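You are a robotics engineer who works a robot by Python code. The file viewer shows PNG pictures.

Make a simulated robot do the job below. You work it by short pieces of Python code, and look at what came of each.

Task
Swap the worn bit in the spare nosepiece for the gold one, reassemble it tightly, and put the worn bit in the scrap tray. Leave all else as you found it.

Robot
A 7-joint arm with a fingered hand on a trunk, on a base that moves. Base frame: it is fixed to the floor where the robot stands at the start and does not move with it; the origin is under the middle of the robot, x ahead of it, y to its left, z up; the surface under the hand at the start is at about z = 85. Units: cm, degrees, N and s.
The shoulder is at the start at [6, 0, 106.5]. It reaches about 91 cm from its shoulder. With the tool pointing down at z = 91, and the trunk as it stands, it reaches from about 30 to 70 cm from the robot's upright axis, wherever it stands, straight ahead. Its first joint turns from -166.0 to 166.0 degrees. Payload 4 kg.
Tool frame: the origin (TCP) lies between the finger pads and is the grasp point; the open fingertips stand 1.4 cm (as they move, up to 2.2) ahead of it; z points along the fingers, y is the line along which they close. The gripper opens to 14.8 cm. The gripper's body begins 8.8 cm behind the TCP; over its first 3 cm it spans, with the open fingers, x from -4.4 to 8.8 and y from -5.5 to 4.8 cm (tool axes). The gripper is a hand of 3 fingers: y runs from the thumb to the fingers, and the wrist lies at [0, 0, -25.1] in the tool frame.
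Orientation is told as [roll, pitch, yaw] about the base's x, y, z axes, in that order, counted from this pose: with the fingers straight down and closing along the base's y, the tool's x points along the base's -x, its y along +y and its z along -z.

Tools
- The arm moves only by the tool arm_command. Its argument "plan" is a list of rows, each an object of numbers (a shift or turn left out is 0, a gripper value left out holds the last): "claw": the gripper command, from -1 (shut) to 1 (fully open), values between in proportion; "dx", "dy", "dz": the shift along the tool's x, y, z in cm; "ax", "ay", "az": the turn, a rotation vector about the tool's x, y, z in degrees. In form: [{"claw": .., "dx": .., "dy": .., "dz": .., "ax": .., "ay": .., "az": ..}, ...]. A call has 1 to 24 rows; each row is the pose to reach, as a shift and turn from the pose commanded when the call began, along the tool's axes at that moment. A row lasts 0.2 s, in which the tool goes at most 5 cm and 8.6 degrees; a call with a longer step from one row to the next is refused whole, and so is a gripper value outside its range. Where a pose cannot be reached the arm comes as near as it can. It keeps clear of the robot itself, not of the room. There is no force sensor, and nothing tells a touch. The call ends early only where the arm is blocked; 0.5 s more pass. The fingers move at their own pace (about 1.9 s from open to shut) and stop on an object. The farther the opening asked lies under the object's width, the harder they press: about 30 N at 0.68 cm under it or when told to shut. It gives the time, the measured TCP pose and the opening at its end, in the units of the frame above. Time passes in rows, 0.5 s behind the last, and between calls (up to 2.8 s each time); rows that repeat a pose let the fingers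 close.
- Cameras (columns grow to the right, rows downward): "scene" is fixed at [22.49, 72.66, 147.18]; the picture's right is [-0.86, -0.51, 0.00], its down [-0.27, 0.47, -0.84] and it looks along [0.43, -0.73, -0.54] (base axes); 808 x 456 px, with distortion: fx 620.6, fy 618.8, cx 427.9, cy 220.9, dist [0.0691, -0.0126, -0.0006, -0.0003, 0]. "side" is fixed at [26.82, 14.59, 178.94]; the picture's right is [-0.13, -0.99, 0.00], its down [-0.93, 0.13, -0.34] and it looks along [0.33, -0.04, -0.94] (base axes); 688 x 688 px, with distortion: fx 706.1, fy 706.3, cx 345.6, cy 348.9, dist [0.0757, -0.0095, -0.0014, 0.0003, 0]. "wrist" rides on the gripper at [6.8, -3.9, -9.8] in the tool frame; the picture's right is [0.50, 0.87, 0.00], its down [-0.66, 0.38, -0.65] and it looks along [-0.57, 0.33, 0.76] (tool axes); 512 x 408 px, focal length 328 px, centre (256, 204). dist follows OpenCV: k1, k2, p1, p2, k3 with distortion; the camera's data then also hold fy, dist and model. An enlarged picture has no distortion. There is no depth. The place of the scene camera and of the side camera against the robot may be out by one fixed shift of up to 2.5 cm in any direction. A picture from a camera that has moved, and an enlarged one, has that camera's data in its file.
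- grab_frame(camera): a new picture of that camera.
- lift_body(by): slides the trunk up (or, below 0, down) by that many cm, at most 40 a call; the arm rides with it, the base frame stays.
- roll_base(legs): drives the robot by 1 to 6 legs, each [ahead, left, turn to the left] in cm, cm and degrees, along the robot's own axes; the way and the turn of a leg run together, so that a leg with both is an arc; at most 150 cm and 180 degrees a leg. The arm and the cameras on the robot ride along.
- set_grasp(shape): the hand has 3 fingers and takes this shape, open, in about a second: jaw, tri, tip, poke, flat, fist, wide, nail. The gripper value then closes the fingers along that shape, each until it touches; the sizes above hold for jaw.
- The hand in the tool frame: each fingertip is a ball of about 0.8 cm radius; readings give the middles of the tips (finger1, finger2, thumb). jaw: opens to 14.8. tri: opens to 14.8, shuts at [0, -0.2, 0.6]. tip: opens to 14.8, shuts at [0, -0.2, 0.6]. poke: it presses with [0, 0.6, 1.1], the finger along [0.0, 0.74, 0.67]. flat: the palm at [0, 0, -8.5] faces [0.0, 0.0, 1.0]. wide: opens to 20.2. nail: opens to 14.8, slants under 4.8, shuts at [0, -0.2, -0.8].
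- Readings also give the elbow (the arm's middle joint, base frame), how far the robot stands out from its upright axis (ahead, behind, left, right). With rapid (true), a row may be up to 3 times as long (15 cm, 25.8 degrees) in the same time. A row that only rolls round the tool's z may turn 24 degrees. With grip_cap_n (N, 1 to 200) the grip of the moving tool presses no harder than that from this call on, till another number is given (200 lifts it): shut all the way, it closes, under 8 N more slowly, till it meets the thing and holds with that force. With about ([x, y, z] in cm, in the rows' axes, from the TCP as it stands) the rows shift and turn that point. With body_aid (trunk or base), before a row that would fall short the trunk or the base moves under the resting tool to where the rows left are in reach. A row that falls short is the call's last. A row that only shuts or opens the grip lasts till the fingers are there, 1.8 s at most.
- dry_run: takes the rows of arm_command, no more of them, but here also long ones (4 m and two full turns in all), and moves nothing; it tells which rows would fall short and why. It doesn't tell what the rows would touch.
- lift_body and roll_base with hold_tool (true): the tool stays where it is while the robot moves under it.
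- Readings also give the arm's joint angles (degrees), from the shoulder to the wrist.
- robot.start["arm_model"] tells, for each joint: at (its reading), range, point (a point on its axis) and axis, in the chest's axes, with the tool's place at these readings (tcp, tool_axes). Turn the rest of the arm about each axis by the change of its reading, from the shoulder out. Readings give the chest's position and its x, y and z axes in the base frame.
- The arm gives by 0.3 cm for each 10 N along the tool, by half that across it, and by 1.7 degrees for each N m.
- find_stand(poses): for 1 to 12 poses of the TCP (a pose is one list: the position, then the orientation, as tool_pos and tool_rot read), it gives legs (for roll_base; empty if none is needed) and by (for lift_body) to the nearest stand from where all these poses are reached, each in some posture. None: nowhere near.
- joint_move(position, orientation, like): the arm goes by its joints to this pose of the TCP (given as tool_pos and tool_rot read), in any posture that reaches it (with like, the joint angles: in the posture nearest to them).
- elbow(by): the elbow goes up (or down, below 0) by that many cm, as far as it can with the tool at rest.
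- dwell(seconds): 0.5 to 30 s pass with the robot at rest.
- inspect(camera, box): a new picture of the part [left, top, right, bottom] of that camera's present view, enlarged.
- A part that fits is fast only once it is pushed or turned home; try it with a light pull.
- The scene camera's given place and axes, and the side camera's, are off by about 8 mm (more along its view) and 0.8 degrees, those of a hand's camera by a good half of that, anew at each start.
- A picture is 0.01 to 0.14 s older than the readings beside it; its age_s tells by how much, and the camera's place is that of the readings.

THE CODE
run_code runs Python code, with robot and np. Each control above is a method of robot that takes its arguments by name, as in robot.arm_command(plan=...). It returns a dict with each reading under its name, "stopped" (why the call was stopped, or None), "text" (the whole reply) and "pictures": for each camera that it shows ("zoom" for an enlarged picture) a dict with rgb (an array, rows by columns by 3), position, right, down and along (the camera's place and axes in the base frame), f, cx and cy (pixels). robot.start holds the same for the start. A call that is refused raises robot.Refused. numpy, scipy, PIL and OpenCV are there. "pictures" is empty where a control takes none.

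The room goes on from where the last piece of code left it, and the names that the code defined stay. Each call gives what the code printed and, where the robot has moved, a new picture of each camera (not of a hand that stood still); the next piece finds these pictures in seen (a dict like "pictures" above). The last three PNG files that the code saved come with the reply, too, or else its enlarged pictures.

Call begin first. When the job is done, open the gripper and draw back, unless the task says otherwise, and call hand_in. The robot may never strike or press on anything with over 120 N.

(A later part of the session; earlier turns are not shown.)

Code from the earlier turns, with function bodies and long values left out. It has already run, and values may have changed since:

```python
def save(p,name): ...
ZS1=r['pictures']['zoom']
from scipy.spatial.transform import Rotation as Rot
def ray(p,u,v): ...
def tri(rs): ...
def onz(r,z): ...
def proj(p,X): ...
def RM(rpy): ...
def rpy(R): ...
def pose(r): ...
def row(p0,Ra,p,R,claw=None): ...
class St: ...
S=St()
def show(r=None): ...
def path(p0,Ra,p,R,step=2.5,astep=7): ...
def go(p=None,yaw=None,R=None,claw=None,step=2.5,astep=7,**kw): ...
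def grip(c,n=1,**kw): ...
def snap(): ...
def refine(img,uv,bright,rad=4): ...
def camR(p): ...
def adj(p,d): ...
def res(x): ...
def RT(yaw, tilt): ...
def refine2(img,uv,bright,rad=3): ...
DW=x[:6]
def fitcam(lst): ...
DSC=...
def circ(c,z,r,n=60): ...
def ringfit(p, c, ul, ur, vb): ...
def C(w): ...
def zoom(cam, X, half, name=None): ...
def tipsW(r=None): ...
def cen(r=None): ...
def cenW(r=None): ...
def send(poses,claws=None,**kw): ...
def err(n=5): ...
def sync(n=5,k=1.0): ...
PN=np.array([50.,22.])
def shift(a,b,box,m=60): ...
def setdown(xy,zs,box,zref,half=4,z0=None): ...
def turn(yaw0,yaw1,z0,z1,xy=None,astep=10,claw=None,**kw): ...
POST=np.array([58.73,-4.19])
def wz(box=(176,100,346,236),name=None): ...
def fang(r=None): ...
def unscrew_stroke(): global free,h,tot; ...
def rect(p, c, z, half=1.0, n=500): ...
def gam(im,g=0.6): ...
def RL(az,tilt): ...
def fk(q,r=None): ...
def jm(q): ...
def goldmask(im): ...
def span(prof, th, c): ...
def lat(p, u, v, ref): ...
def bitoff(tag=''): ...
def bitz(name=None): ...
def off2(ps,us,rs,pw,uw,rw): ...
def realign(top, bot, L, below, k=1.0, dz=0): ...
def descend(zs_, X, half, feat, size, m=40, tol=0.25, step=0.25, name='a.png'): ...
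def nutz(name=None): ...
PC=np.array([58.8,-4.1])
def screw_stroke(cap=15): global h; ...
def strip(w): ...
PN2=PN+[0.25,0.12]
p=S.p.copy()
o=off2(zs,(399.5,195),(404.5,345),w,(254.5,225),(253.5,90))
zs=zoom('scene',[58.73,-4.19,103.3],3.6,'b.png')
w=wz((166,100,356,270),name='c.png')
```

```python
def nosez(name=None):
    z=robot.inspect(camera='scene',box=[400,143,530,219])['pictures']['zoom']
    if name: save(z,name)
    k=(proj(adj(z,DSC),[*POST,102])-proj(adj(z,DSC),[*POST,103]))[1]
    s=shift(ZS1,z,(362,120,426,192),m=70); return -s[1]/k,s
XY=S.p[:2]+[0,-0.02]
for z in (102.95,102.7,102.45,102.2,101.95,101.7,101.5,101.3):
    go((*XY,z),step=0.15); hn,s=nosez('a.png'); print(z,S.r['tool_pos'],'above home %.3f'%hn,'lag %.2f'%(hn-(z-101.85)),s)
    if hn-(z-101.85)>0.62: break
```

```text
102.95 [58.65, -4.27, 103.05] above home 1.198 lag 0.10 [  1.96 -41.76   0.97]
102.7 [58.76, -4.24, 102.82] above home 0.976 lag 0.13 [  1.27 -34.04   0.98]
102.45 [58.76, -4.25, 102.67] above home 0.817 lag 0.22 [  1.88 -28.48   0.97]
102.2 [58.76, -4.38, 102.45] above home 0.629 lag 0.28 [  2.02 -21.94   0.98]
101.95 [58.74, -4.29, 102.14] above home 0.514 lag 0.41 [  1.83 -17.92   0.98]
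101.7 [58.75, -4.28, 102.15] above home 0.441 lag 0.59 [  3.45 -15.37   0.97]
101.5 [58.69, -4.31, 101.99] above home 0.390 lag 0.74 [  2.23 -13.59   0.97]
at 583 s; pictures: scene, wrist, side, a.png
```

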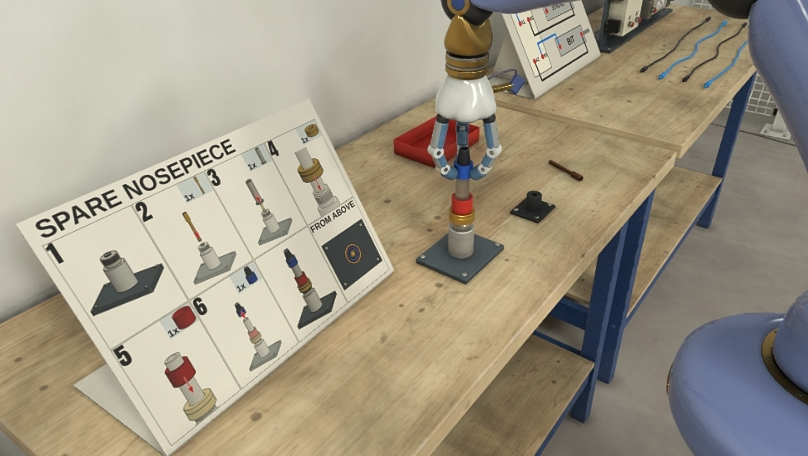

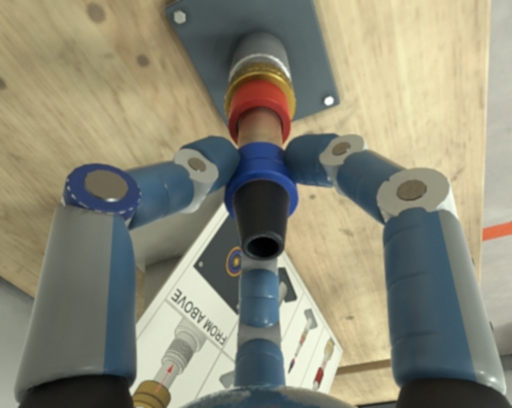

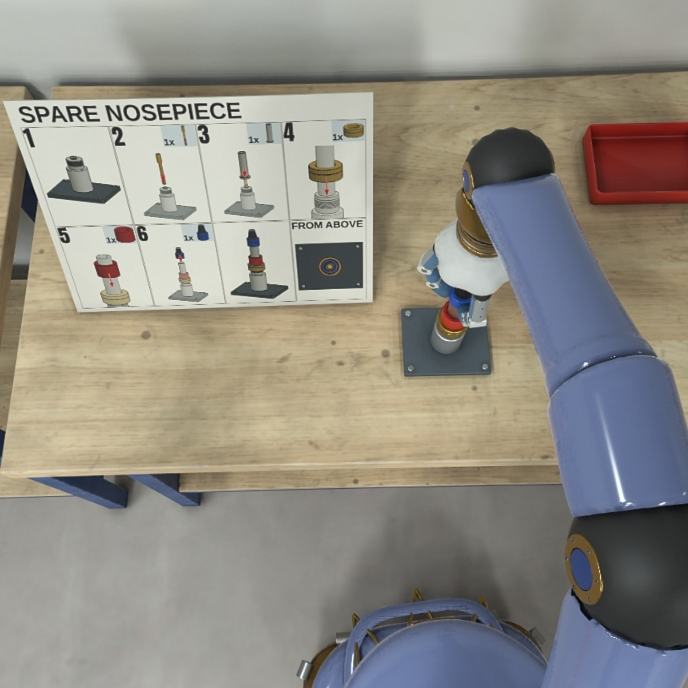

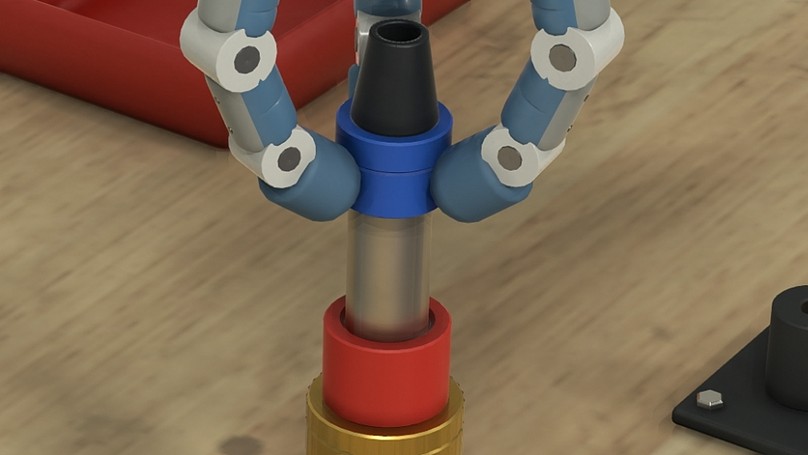

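```python
for z in (101.3,101.1,100.9,100.7):
    go((*XY,z),step=0.1); hn,s=nosez('a.png'); print(z,S.r['tool_pos'],'above home %.3f'%hn,'arm lag %.2f'%(S.r['tool_pos'][2]-z),s,S.r['fingertips'])
    if hn<0.03 or S.r['tool_pos'][2]-z>1.15: break
```

```text
101.3 [58.67, -4.17, 101.89] above home 0.138 arm lag 0.59 [ 2.49 -4.82  0.98] [[1.6, 0.96, 0.45], [-1.75, 0.98, 0.41], [0.03, -1.93, 0.46]]
101.1 [58.75, -4.3, 101.61] above home -0.032 arm lag 0.51 [2.14 1.11 0.98] [[1.6, 0.96, 0.45], [-1.75, 0.98, 0.41], [0.03, -1.93, 0.46]]
at 585 s; pictures: scene, wrist, side, a.png
```

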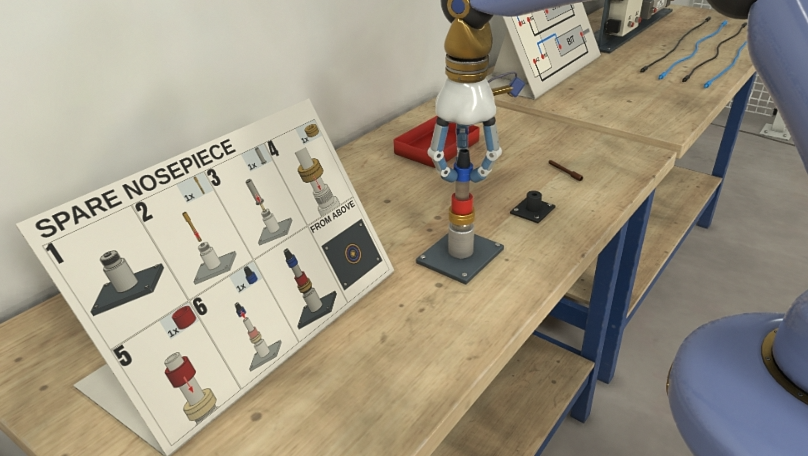

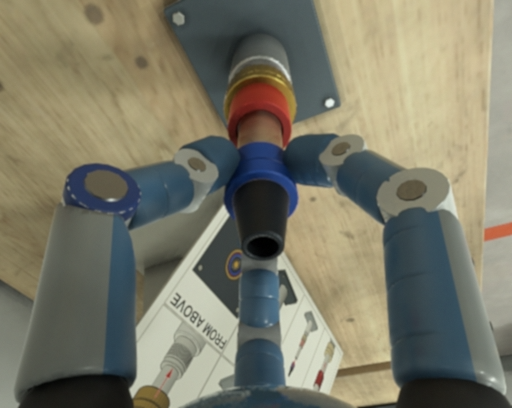

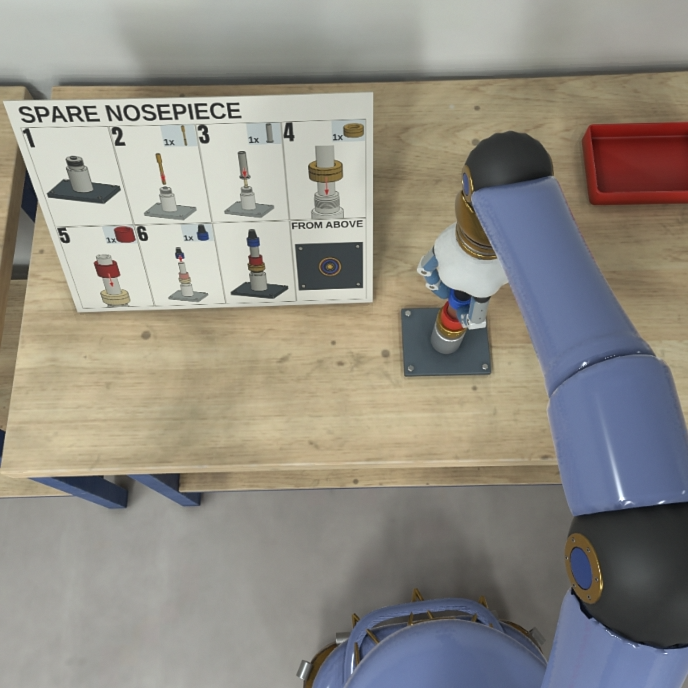

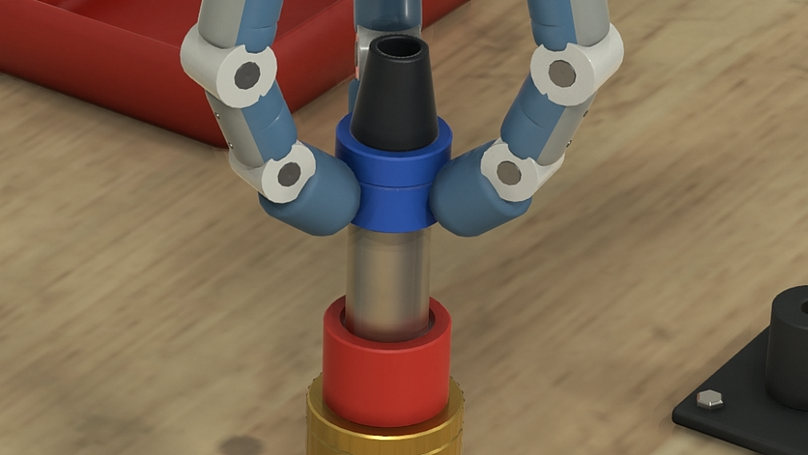

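```python
for z in (100.9,100.75,101.6,101.85):
    go((*XY,z),step=0.15); hn,s=nosez(); print(z,S.r['tool_pos'],'above home %.3f'%hn,'arm lag %.2f'%(S.r['tool_pos'][2]-z),s)
go((*XY,101.35),step=0.15); print(nosez()); go((*XY,101.6)); grip(C(3.5),2); grip(C(5),2); go((*XY,110),step=1.5)
print(nosez('a.png')); save(ZS1,'b.png')
z=robot.inspect(camera='scene',box=[400,143,530,219])['pictures']['zoom']
for n,b in (('tip',(362,28,432,66)),('collar',(330,140,456,238)),('ring',(320,295,456,352)),('nut',(305,400,466,445))): print(n,shift(ZS1,z,b,m=8))
```

```text
100.9 [58.77, -4.29, 101.58] above home -0.052 arm lag 0.68 [1.26 1.83 0.98]
100.75 [58.76, -4.33, 101.41] above home -0.056 arm lag 0.66 [0.27 1.94 0.98]
101.6 [58.76, -4.23, 101.72] above home -0.055 arm lag 0.12 [0.24 1.93 0.98]
101.85 [58.74, -4.22, 101.76] above home -0.056 arm lag -0.09 [0.24 1.96 0.98]
(np.float64(-0.05703180604796694), array([0.16, 1.99, 0.98]))
(np.float64(-0.049723953325361336), array([-0.24,  1.73,  1.  ]))
tip [-0.18  1.77  0.96]
collar [-0.75  1.66  0.98]
ring [-0.45  0.02  0.99]
nut [0.05 0.37 0.97]
at 595 s; pictures: scene, wrist, side, a.png, b.png
```

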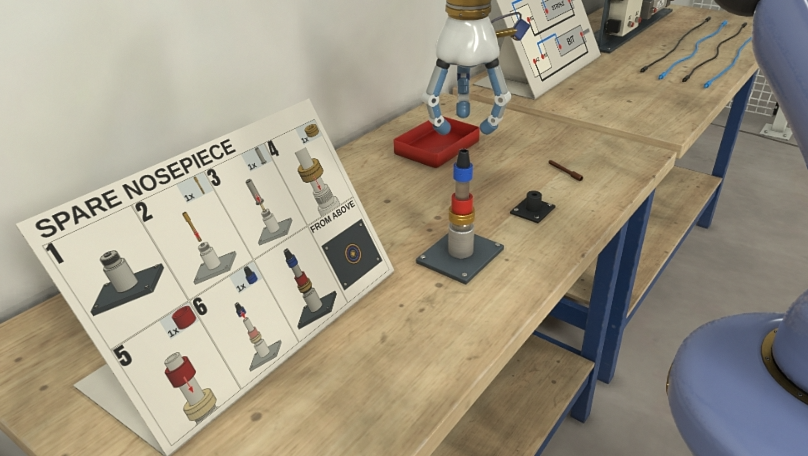

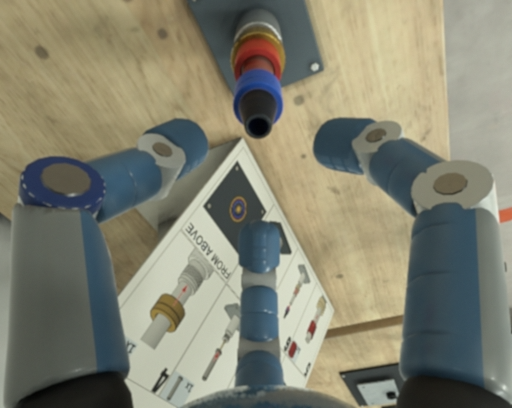

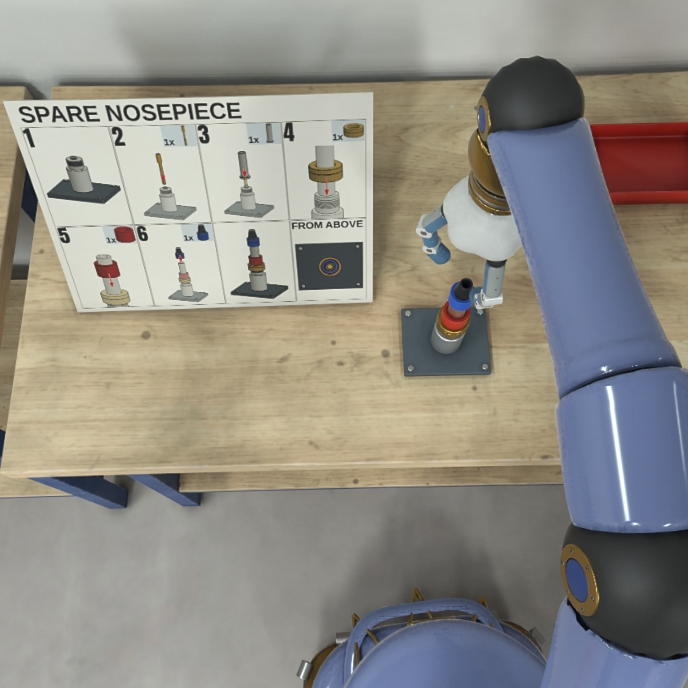

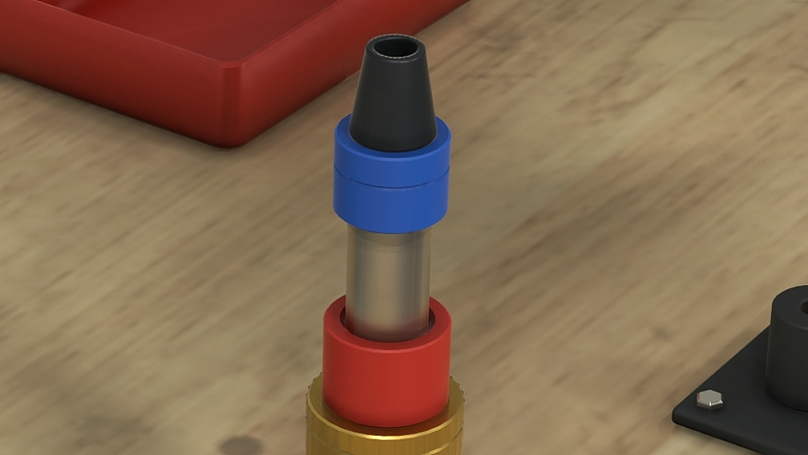

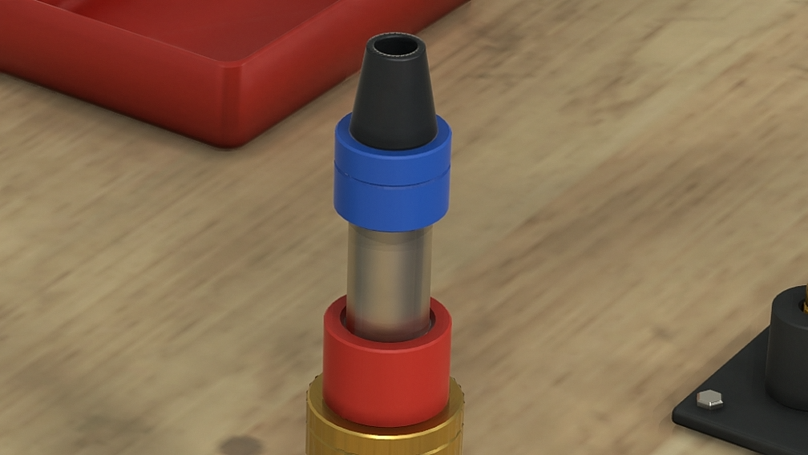

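```python
go((52,-10,113),yaw=0); go((47,-16,113),yaw=-60); show(); print(S.r['stands out'])
zt_=zoom('scene',[83,-39,86],12,'a.png'); zw_=zoom('scene',[54,-42,85.5],5,'b.png'); wt=zoom('wrist',[83,-39,86],13,'c.png')
```

```text
t 598.4 pos [47.04, -15.98, 113.12] rot [-0.2, 0.1, -59.7] w 5.12 tips [[2.94, 1.63, 0.56], [-2.91, 1.75, 0.59], [0.0, -3.32, 0.61]] J [23.8, 13.8, 3.1, 82.8, -0.9, 83.6, -50.8] stop None
[53.7, 28.5, 32.6, 26.1]
at 598 s; pictures: scene, wrist, side, a.png, b.png, c.png
```

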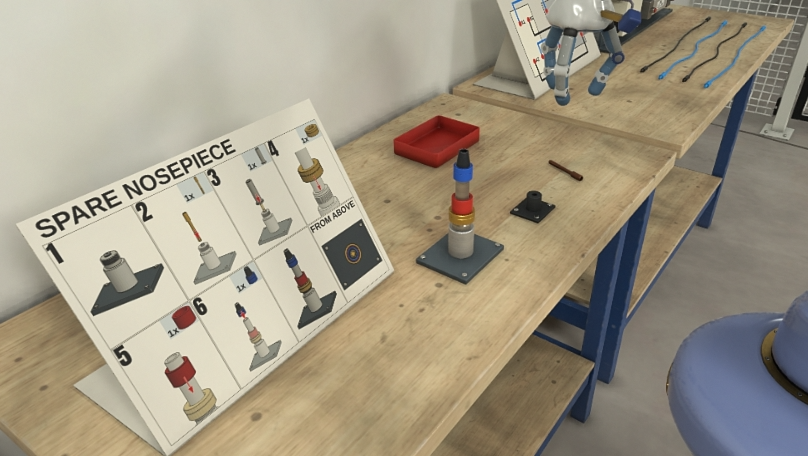

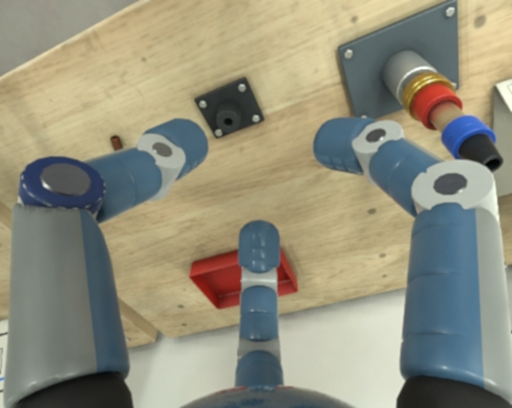

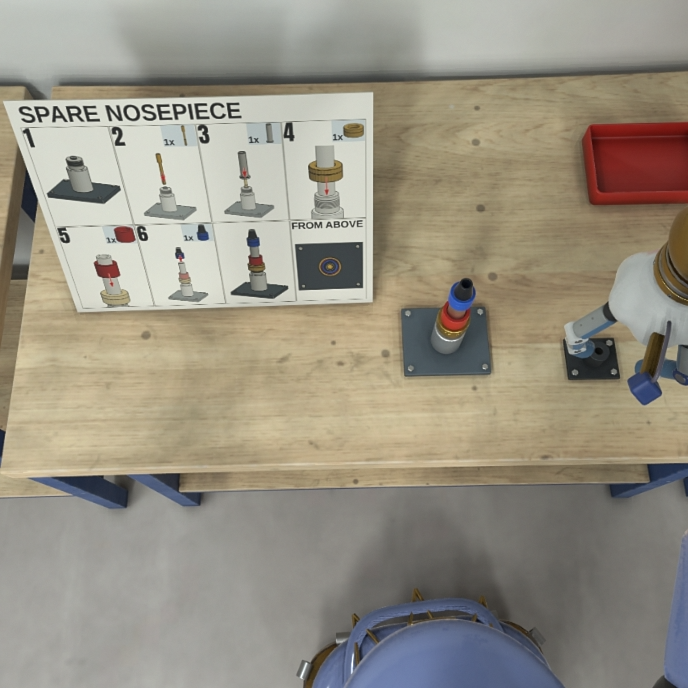

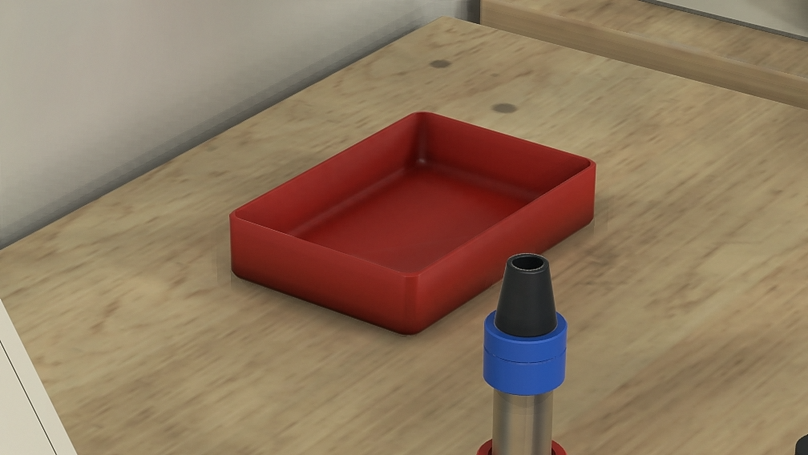

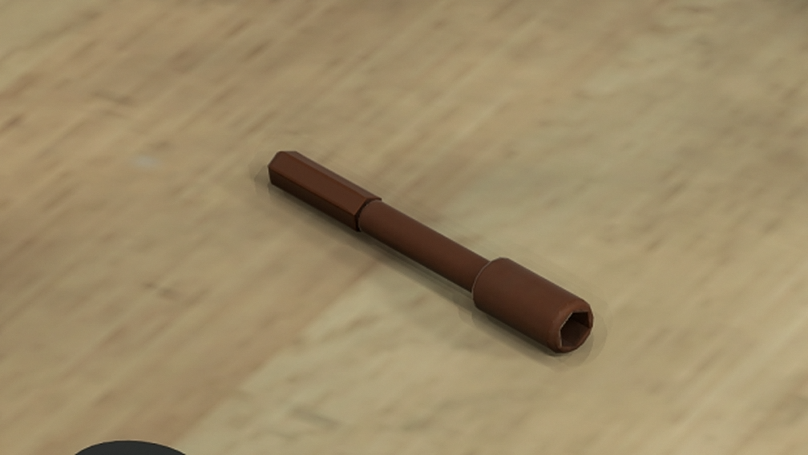

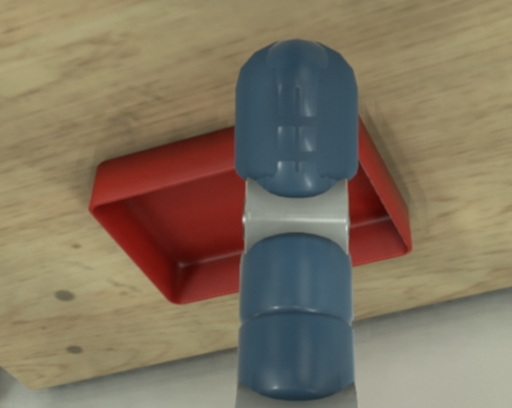

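```python
TR={}
for n,a,b in (('nearR',(596,164),(90,208)),('farR',(422,112),(177,303)),('farL',(230,214),(412,250))):
    TR[n],e=tri([ray(zt_,*a),ray(wt,*b)]); print(n,TR[n],e)
zr=np.mean([v[2] for v in TR.values()])
for n,a in (('nearL',(411,275)),('nearR',(596,164)),('farR',(422,112)),('farL',(230,214))): TR[n]=onz(ray(zt_,*a),zr); print(n,TR[n])
print('foot',onz(ray(zt_,411,335),84.95))
TC=np.mean(list(TR.values()),0); print('tray',TC)
BH=onz(ray(zw_,575,330),85.55); BT=onz(ray(zw_,283,168),85.35); print(BH,BT,np.linalg.norm(BH-BT))
for t in (0,10,20):
    print(t,robot.find_stand(poses=[[TC[0],TC[1],87,0,-t,0],[TC[0],TC[1],95,0,-t,0],[53,-42,86,0,0,-60]])['text'])
```

```text
nearR [ 75.32 -45.92  88.6 ] [np.float64(0.15288978106031006), np.float64(0.1528897810603048)]
farR [ 86.41 -47.05  88.82] [np.float64(0.10036682197157534), np.float64(0.1003668219715524)]
farL [ 88.72 -30.99  88.67] [np.float64(0.02871673538494878), np.float64(0.02871673538498122)]
nearL [ 77.23 -29.29  88.7 ]
nearR [ 75.02 -45.49  88.7 ]
farR [ 86.4  -47.12  88.7 ]
farL [ 88.64 -30.89  88.7 ]
foot [ 77.65 -30.06  84.95]
tray [ 81.82 -38.2   88.7 ]
[ 49.21 -39.05  85.55] [ 57.42 -43.58  85.35] 9.384324897109636
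0 legs: [[15.0, -30.0, 0.0]]
by: 0.0
10 legs: [[15.0, -30.0, 0.0]]
by: 0.0
20 legs: [[15.0, -30.0, 0.0]]
by: 0.0
at 598 s; pictures: scene, wrist, side
```

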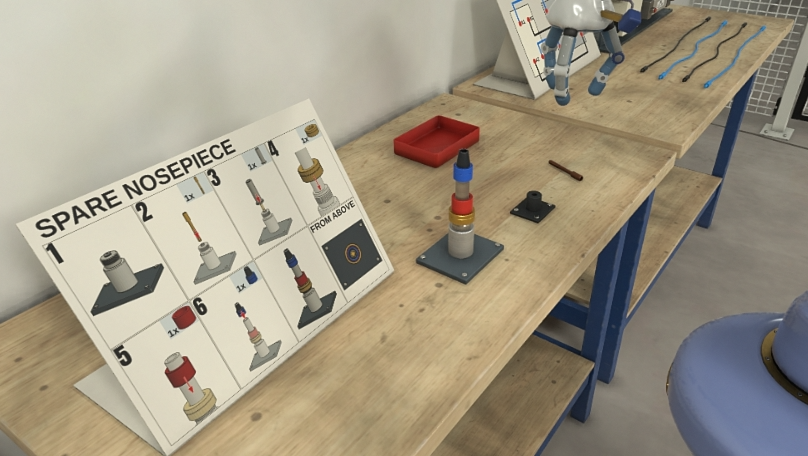

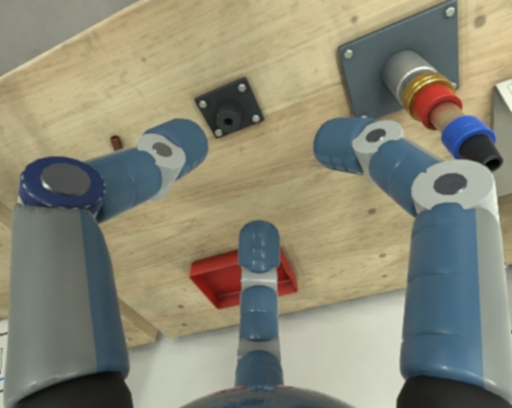

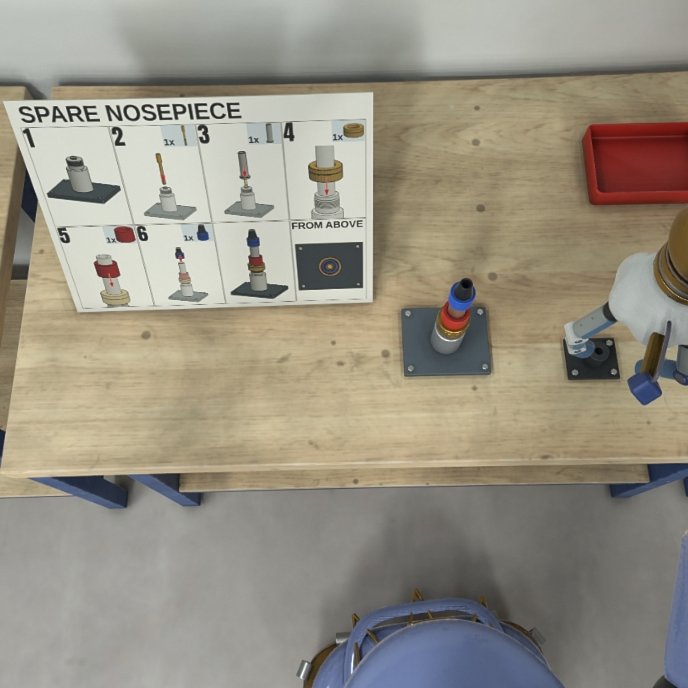

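```python
go((42,-8,115),yaw=-40); print(S.r['robot x, y, heading'])
r=robot.roll_base(legs=[[0,-30,0],[6,0,0]]); S.r=r; print(r['text']); S.p,S.R=pose(r); S.pairs=[]
```

```text
[0.24, 0.22, -0.2]
time_s: 602.9
tool_pos: [48.15, -37.87, 115.12]
tool_rot: [0.0, 0.2, -39.9]
width: 5.11
shape: jaw
fingertips: [[2.94, 1.63, 0.56], [-2.91, 1.75, 0.59], [0.0, -3.32, 0.61]]
joint angles: [20.2, 1.4, 7.5, 94.7, -0.1, 83.9, -62.9]
elbow: [16.05, -30.85, 139.98]
trunk travel left (down, up): [-49.9, 9.1]
robot x, y, heading: [5.78, -30.0, -0.1]
stands out: [49.3, 32.3, 32.6, 26.1]
chest position: [5.9, -29.79, 106.49]
chest axes: [[1.0, -0.0012, -0.0006], [0.0012, 1.0, 0.0], [0.0006, 0.0, 1.0]]
at 603 s; pictures: scene, wrist, side
```

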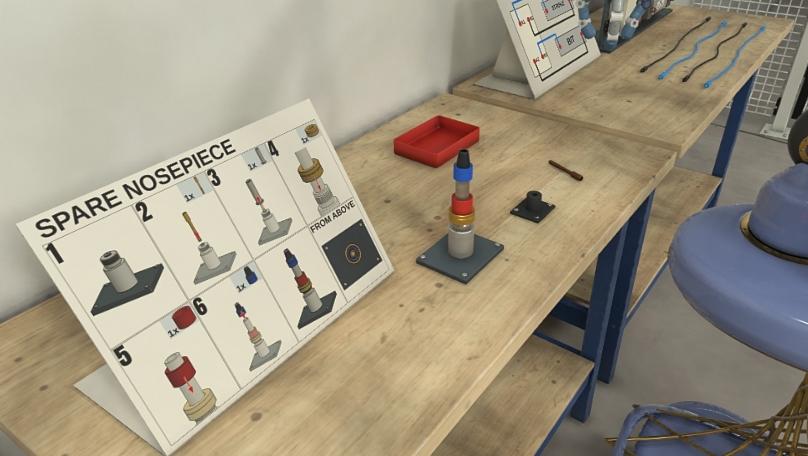

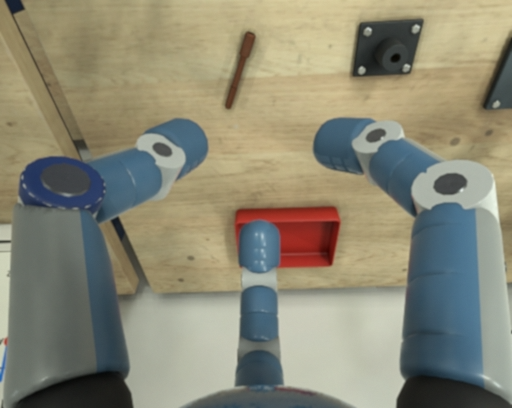

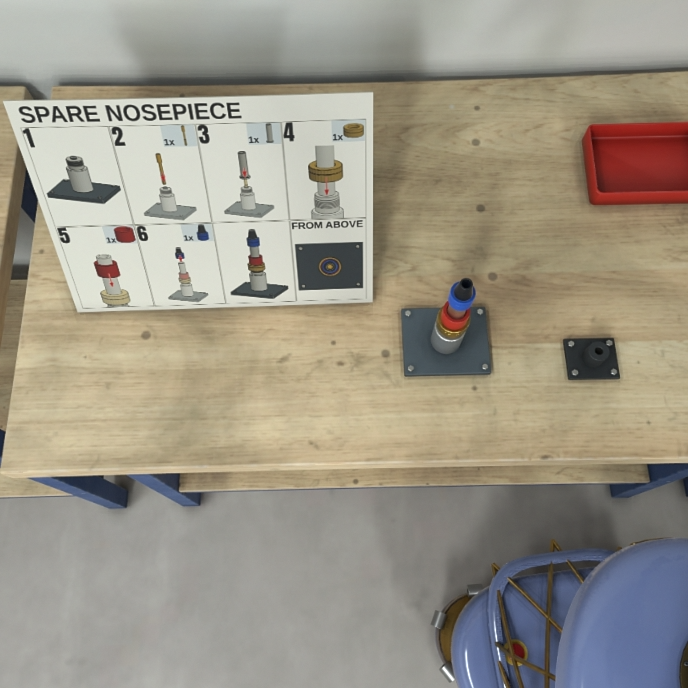

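```python
w=adj(seen['wrist'],DW); print(onz(ray(w,250,33),85.55),onz(ray(w,228,107),85.35), onz(ray(w,395,57),88.5))
r=robot.set_grasp(shape='nail'); S.r=r; show()
GB=(BH+(BT-BH)*4.2/9.38)[:2]; print(GB)
go((*GB,100),yaw=-29,claw=C(3)); go((*GB,92),step=1.5); grip(C(2.2),2); show()
zw=zoom('wrist',[*GB,86],6,'a.png'); zs=zoom('scene',[*GB,89],7,'b.png')
```

```text
[ 49.41 -39.04  85.55] [ 57.66 -43.41  85.35] [ 53.57 -23.79  88.5 ]
t 603.8 pos [48.0, -38.1, 115.11] rot [0.0, 0.1, -39.9] w 14.06 tips [[7.11, 4.08, 0.55], [-7.0, 4.12, 0.64], [0.02, -8.07, 0.59]] J [20.2, 1.4, 7.5, 94.7, -0.1, 83.9, -62.9] stop None
[ 52.89 -41.08]
t 608.7 pos [52.88, -41.21, 92.11] rot [0.1, -0.3, -28.9] w 2.09 tips [[1.61, 0.93, -0.82], [-1.58, 0.91, -0.85], [-0.04, -1.99, -0.83]] J [20.9, 22.0, 6.3, 110.5, -3.2, 47.3, -74.1] stop None
at 609 s; pictures: scene, wrist, side, a.png, b.png
```

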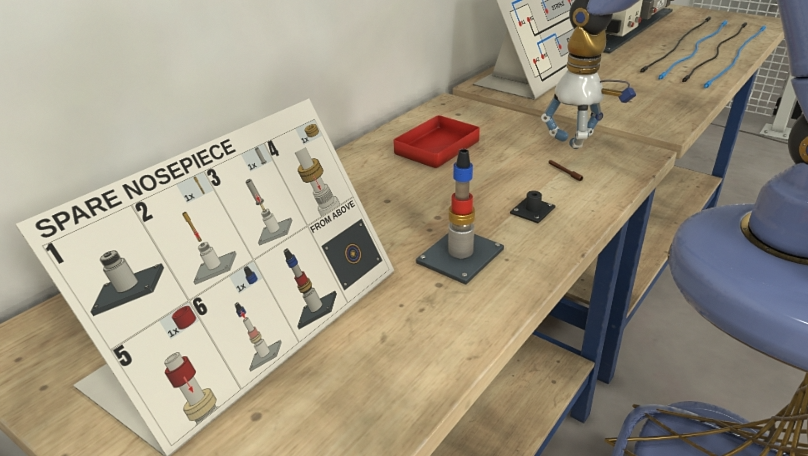

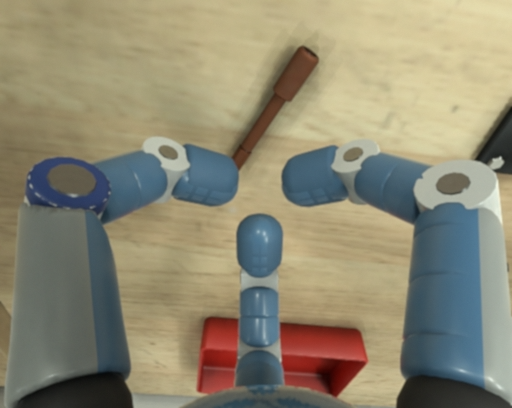

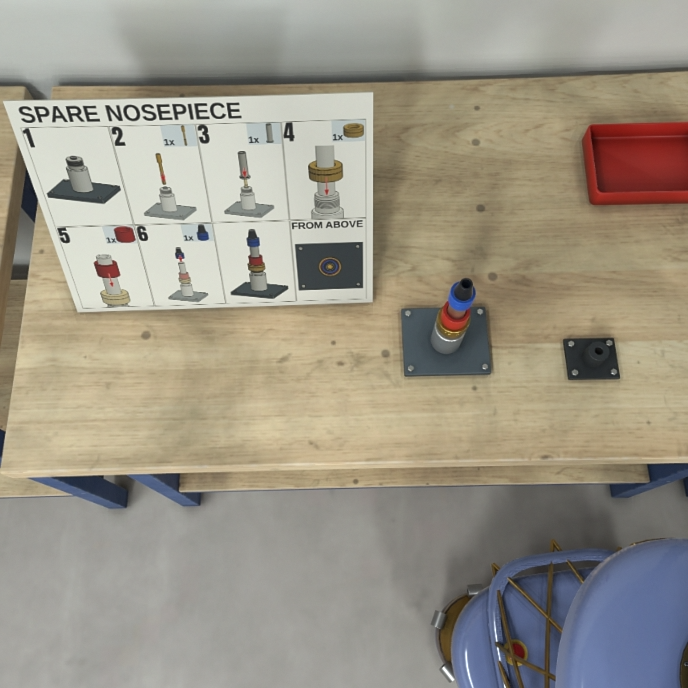

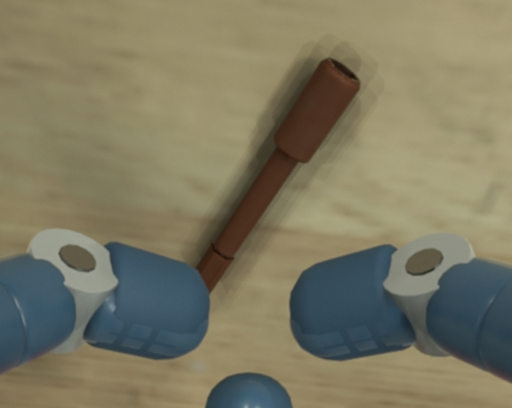

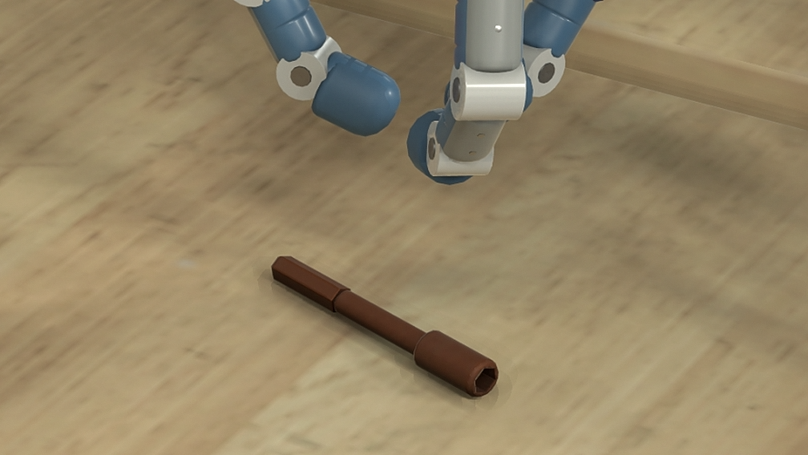

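```python
a=onz(ray(zw,341,72),85.55); b=onz(ray(zw,222,253),85.42); print(a,b,np.linalg.norm(a-b)); dv=(b-a)[:2]/np.linalg.norm((b-a)[:2]); az=np.degrees(np.arctan2(dv[1],dv[0])); print(az)
GB=a[:2]+dv*4.5; print(GB, err(3))
yv=RM([0,0,az])[:2,1]; GP=GB+0.5*yv-err(2)[0][:2]
go((*GP,88),yaw=az,claw=C(2.7),step=1.2); go((*GP,85.6),step=0.5); show()
zoom('wrist',[*GB,85.5],4,'a.png'); zoom('scene',[*GB,87],6,'b.png')
```

```text
[ 49.28 -38.99  85.55] [ 54.98 -42.07  85.42] 6.481313887789284
-28.418528051805488
[ 53.24 -41.13] (array([-0.07, -0.18,  0.07]), array([-0.04, -0.28,  0.13]))
t 611.1 pos [53.44, -40.7, 85.67] rot [0.0, -0.2, -28.4] w 2.6 tips [[1.77, 1.09, -0.78], [-1.88, 1.17, -0.83], [0.0, -2.19, -0.86]] J [19.3, 30.0, 5.8, 111.7, -4.7, 38.3, -72.3] stop None
at 611 s; pictures: scene, wrist, side, a.png, b.png
```

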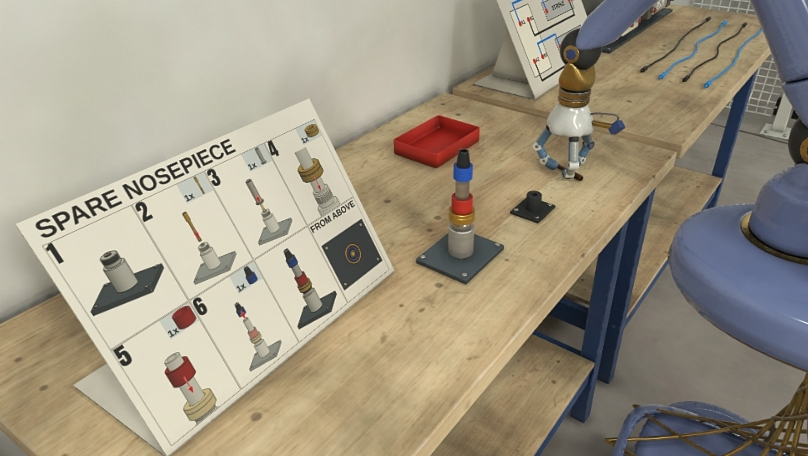

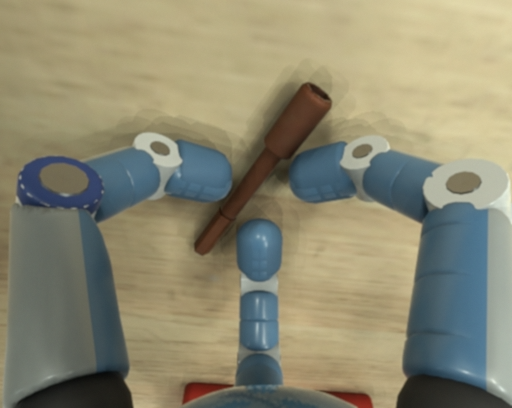

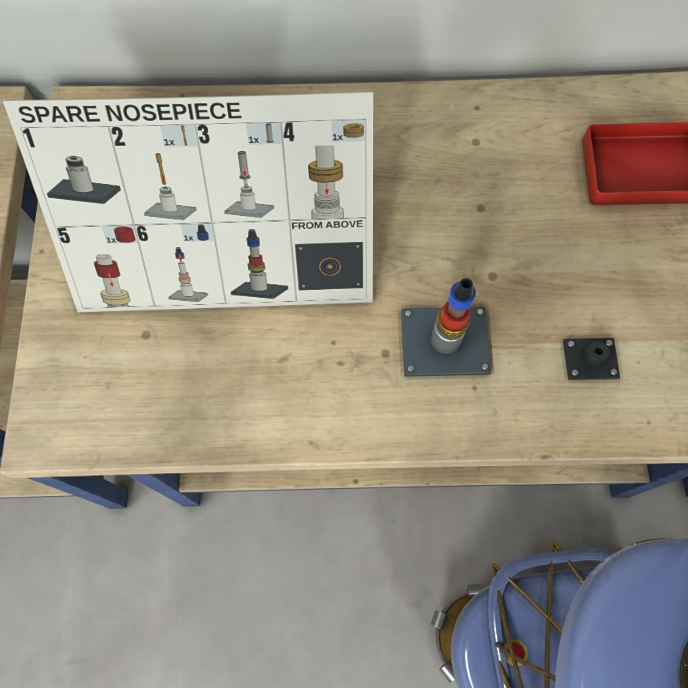

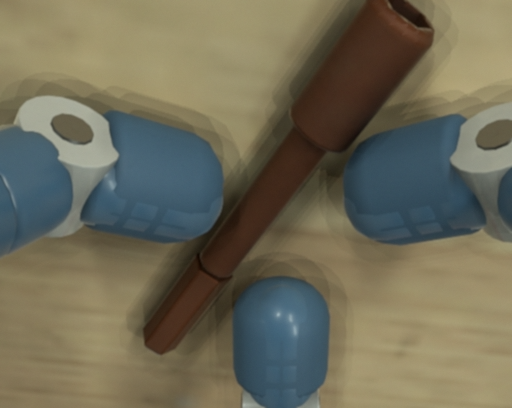

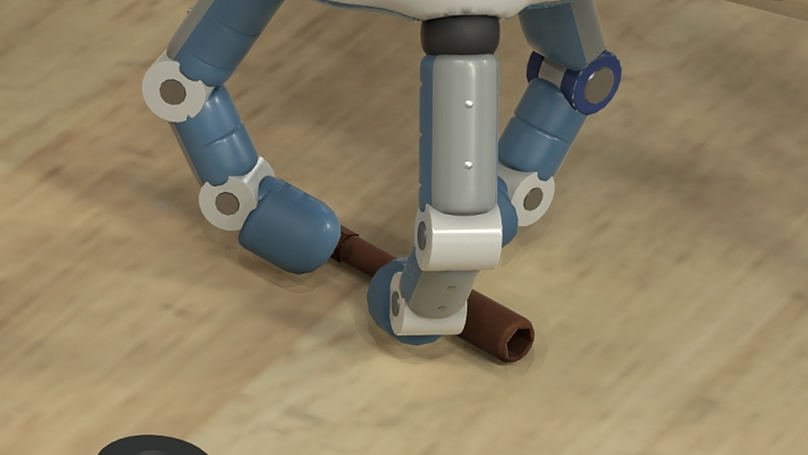

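```python
for z in (85.3,85.1,84.95,84.85):
    go((*GP,z)); print(z,S.r['tool_pos'],[t[2] for t in S.r['fingertips']])
    if S.r['tool_pos'][2]-z>0.22: break
grip(-1,3,grip_cap_n=5); show(); zoom('wrist',[*GB,85.5],4,'a.png')
go((*GP,88),step=0.8); show(); zoom('wrist',[*GB,88.5],4,'b.png'); zoom('scene',[*GB,88],6,'c.png')
```

```text
85.3 [53.45, -40.8, 85.3] [-0.78, -0.83, -0.86]
85.1 [53.42, -40.81, 85.15] [-0.78, -0.83, -0.86]
84.95 [53.38, -40.73, 84.94] [-0.78, -0.83, -0.86]
84.85 [53.38, -40.73, 84.92] [-0.78, -0.83, -0.86]
t 614.2 pos [53.4, -40.69, 84.93] rot [0.0, -0.3, -28.4] w 0.98 tips [[0.92, 0.61, -0.76], [-0.85, 0.53, -0.78], [0.06, -1.63, -0.82]] J [19.3, 30.8, 5.7, 112.0, -4.9, 37.2, -72.2] stop None
t 615.5 pos [53.48, -40.78, 88.07] rot [0.0, -0.2, -28.4] w 0.63 tips [[0.67, 0.48, -0.74], [-0.7, 0.49, -0.84], [0.01, -1.49, -0.75]] J [19.9, 27.1, 6.3, 111.1, -4.3, 41.8, -72.7] stop None
at 616 s; pictures: scene, wrist, side, a.png, b.png, c.png
```

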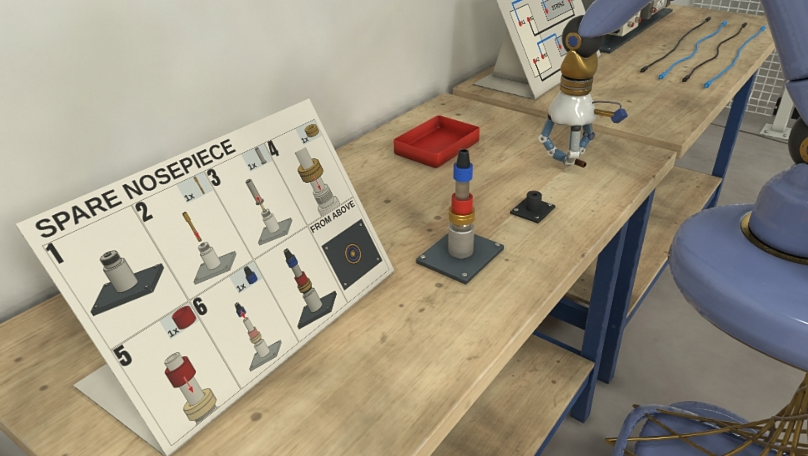

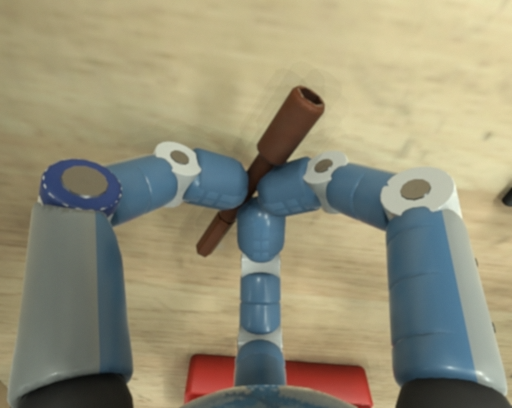

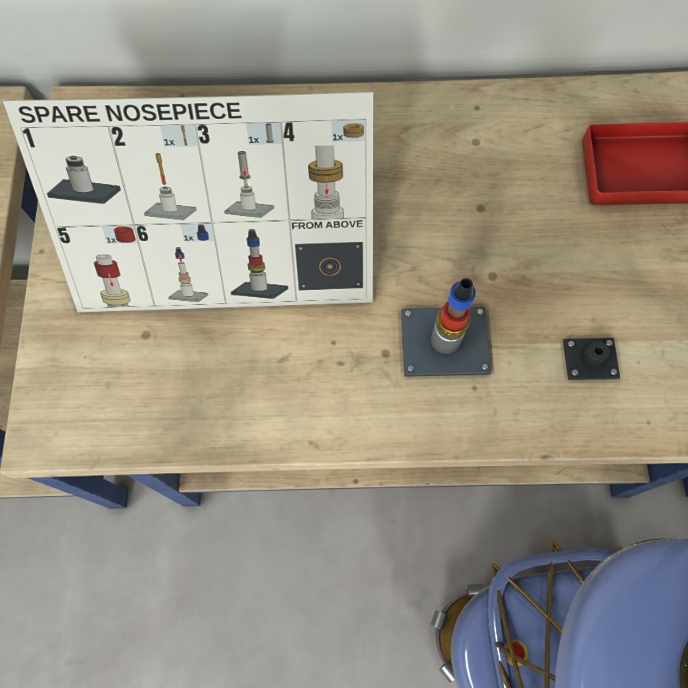

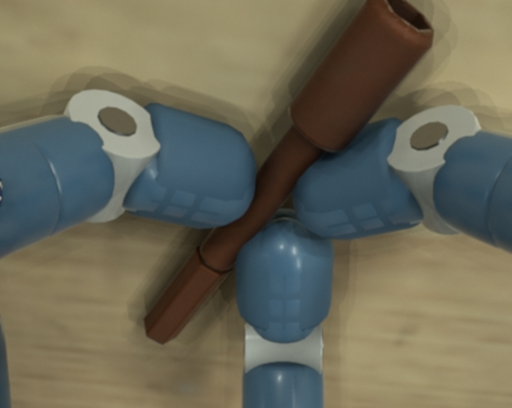

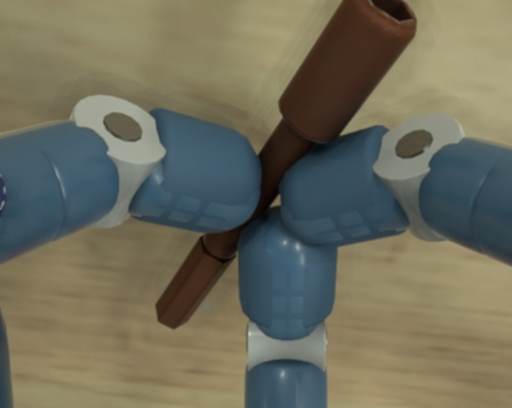

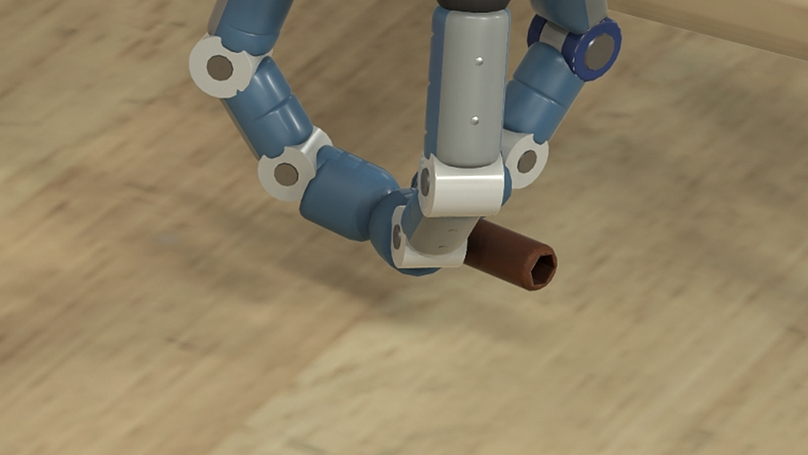

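```python
r=robot.roll_base(legs=[[4.5,-3,0]]); S.r=r; print(r['text']); S.p,S.R=pose(r); S.pairs=[]
ul=(TR['nearL']-TR['nearR']+TR['farL']-TR['farR'])[:2]; ul/=np.linalg.norm(ul); us=np.array([ul[1],-ul[0]]); print(ul,us)
def handpts(extra=0.5):
    P=[]
    for ang,e in ((30,0),(150,0),(-90,0.5)):
        d=np.array([np.cos(np.radians(ang)),np.sin(np.radians(ang)),0]); zz=np.array([0,0,1.])
        J=[d*(0.9+e+extra)-0.8*zz,d*(3.5+e+extra)-1.4*zz,d*(5.4+e+extra*0.6)-4.1*zz,d*4.2-8.5*zz]
        for a,b in zip(J[:-1],J[1:]): P+= [a+(b-a)*s for s in np.linspace(0,1,6)]
    return np.array(P)
def clear(p,R):
    W=p+handpts()@R.T; a=np.abs((W[:,:2]-TC[:2])@us)-5.5; b=np.abs((W[:,:2]-TC[:2])@ul)-7.9
    inw=-np.maximum(a,b); up=W[:,2]-88.75
    d=np.where(up<0,inw,np.hypot(np.maximum(inw,0),up)); return min(d.min()-1.05,W[:,2].min()-0.85-85.25+0.5)
def RTT(yaw,t): return Rot.from_rotvec(-np.radians(t)*np.array([*ul,0])).as_matrix()@RM([0,0,yaw])
for t in (0,5):
  for z in (85.8,86.2,86.6,87):
    best=max(((clear(np.array([*(TC[:2]+us*i+ul*j),z]),RTT(yw,t)),yw,i,j) for yw in range(-110,-35,8) for i in np.arange(-1,1.6,0.5) for j in (-1,0,1)))
    print(t,z,best)
zoom('wrist',S.p,4,'a.png')
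```

```text
time_s: 616.7
tool_pos: [57.98, -43.83, 88.08]
tool_rot: [0.0, -0.2, -28.4]
width: 0.63
shape: nail
fingertips: [[0.67, 0.48, -0.74], [-0.7, 0.49, -0.84], [0.01, -1.49, -0.75]]
joint angles: [19.9, 27.2, 6.3, 111.1, -4.3, 41.8, -72.7]
elbow: [33.97, -38.95, 134.8]
trunk travel left (down, up): [-49.9, 9.1]
robot x, y, heading: [10.4, -32.59, -0.1]
stands out: [53.9, 32.4, 32.6, 29.7]
chest position: [10.46, -32.87, 106.34]
chest axes: [[1.0, -0.0013, -0.0005], [0.0013, 1.0, 0.0001], [0.0005, -0.0001, 1.0]]
[0.14 0.99] [ 0.99 -0.14]
0 85.8 (np.float64(0.24296446454139353), -38, np.float64(-1.0), -1)
0 86.2 (np.float64(0.4730748854100457), -38, np.float64(-1.0), -1)
0 86.6 (np.float64(0.666790445957693), -38, np.float64(-1.0), -1)
0 87 (np.float64(0.9002229193945037), -38, np.float64(-1.0), -1)
5 85.8 (np.float64(0.3062951572912711), -38, np.float64(-0.5), -1)
5 86.2 (np.float64(0.4980176909769656), -38, np.float64(-0.5), -1)
5 86.6 (np.float64(0.6662409980766422), -38, np.float64(-0.5), -1)
5 87 (np.float64(0.8704798932918396), -38, np.float64(-0.5), -1)
at 617 s; pictures: scene, wrist, side, a.png
```

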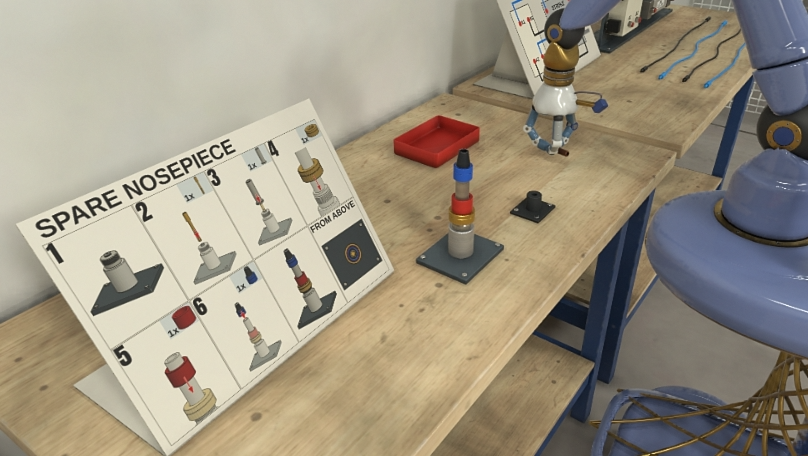

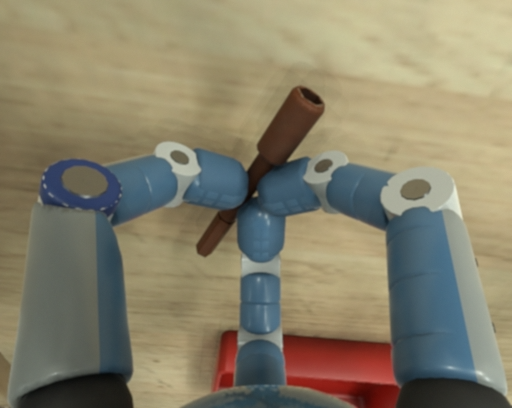

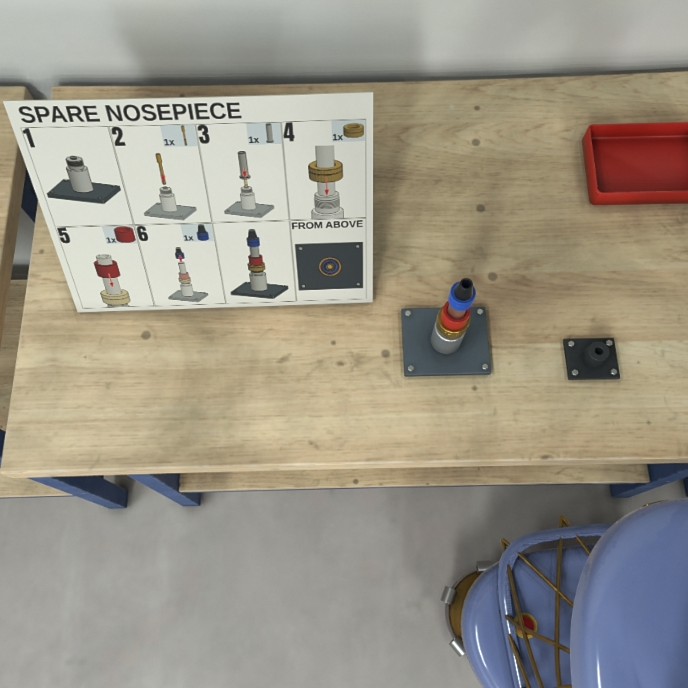

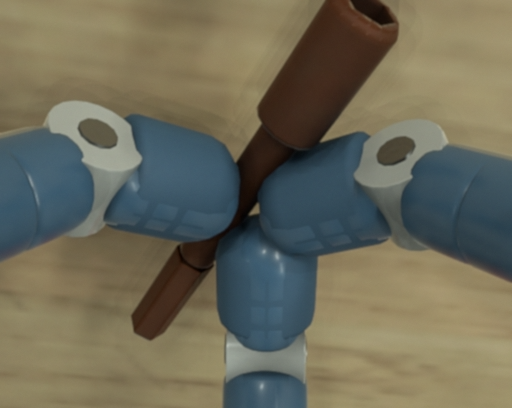

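```python
RD=RTT(-38,5); PD=TC[:2]-0.5*us-0.5*ul
pl=[row(S.p,S.R,p,R) for p,R in [((66,-40,88.5),RD),((68,-39,91.5),RD),((*PD,91.5),RD),((*PD,86.4),RD)]]
t=robot.dry_run(plan=pl)['text']; print(t)
if 'every row is in reach' in t:
    go((66,-40,88.5),R=RD,step=1.2,astep=3); go((68,-39,91.5),step=1); go((*PD,91.5),step=1.2); show()
    zs=zoom('scene',[*TC[:2],89],11,'a.png'); zi=zoom('side',[TC[0],TC[1]+3,89],9,'b.png')
```

```text
every row is in reach
fingertips at the last pose, as now bent (base frame): [[80.9, -37.8, 87.2], [82.1, -38.6, 87.3], [80.3, -39.8, 87.1]]
t 622.7 pos [81.13, -38.59, 91.49] rot [2.7, -4.4, -38.0] w 0.62 tips [[0.67, 0.48, -0.74], [-0.7, 0.49, -0.84], [0.01, -1.49, -0.75]] J [6.8, 58.2, 4.6, 46.4, -4.3, 70.3, -55.5] stop None
at 623 s; pictures: scene, wrist, side, a.png, b.png
```

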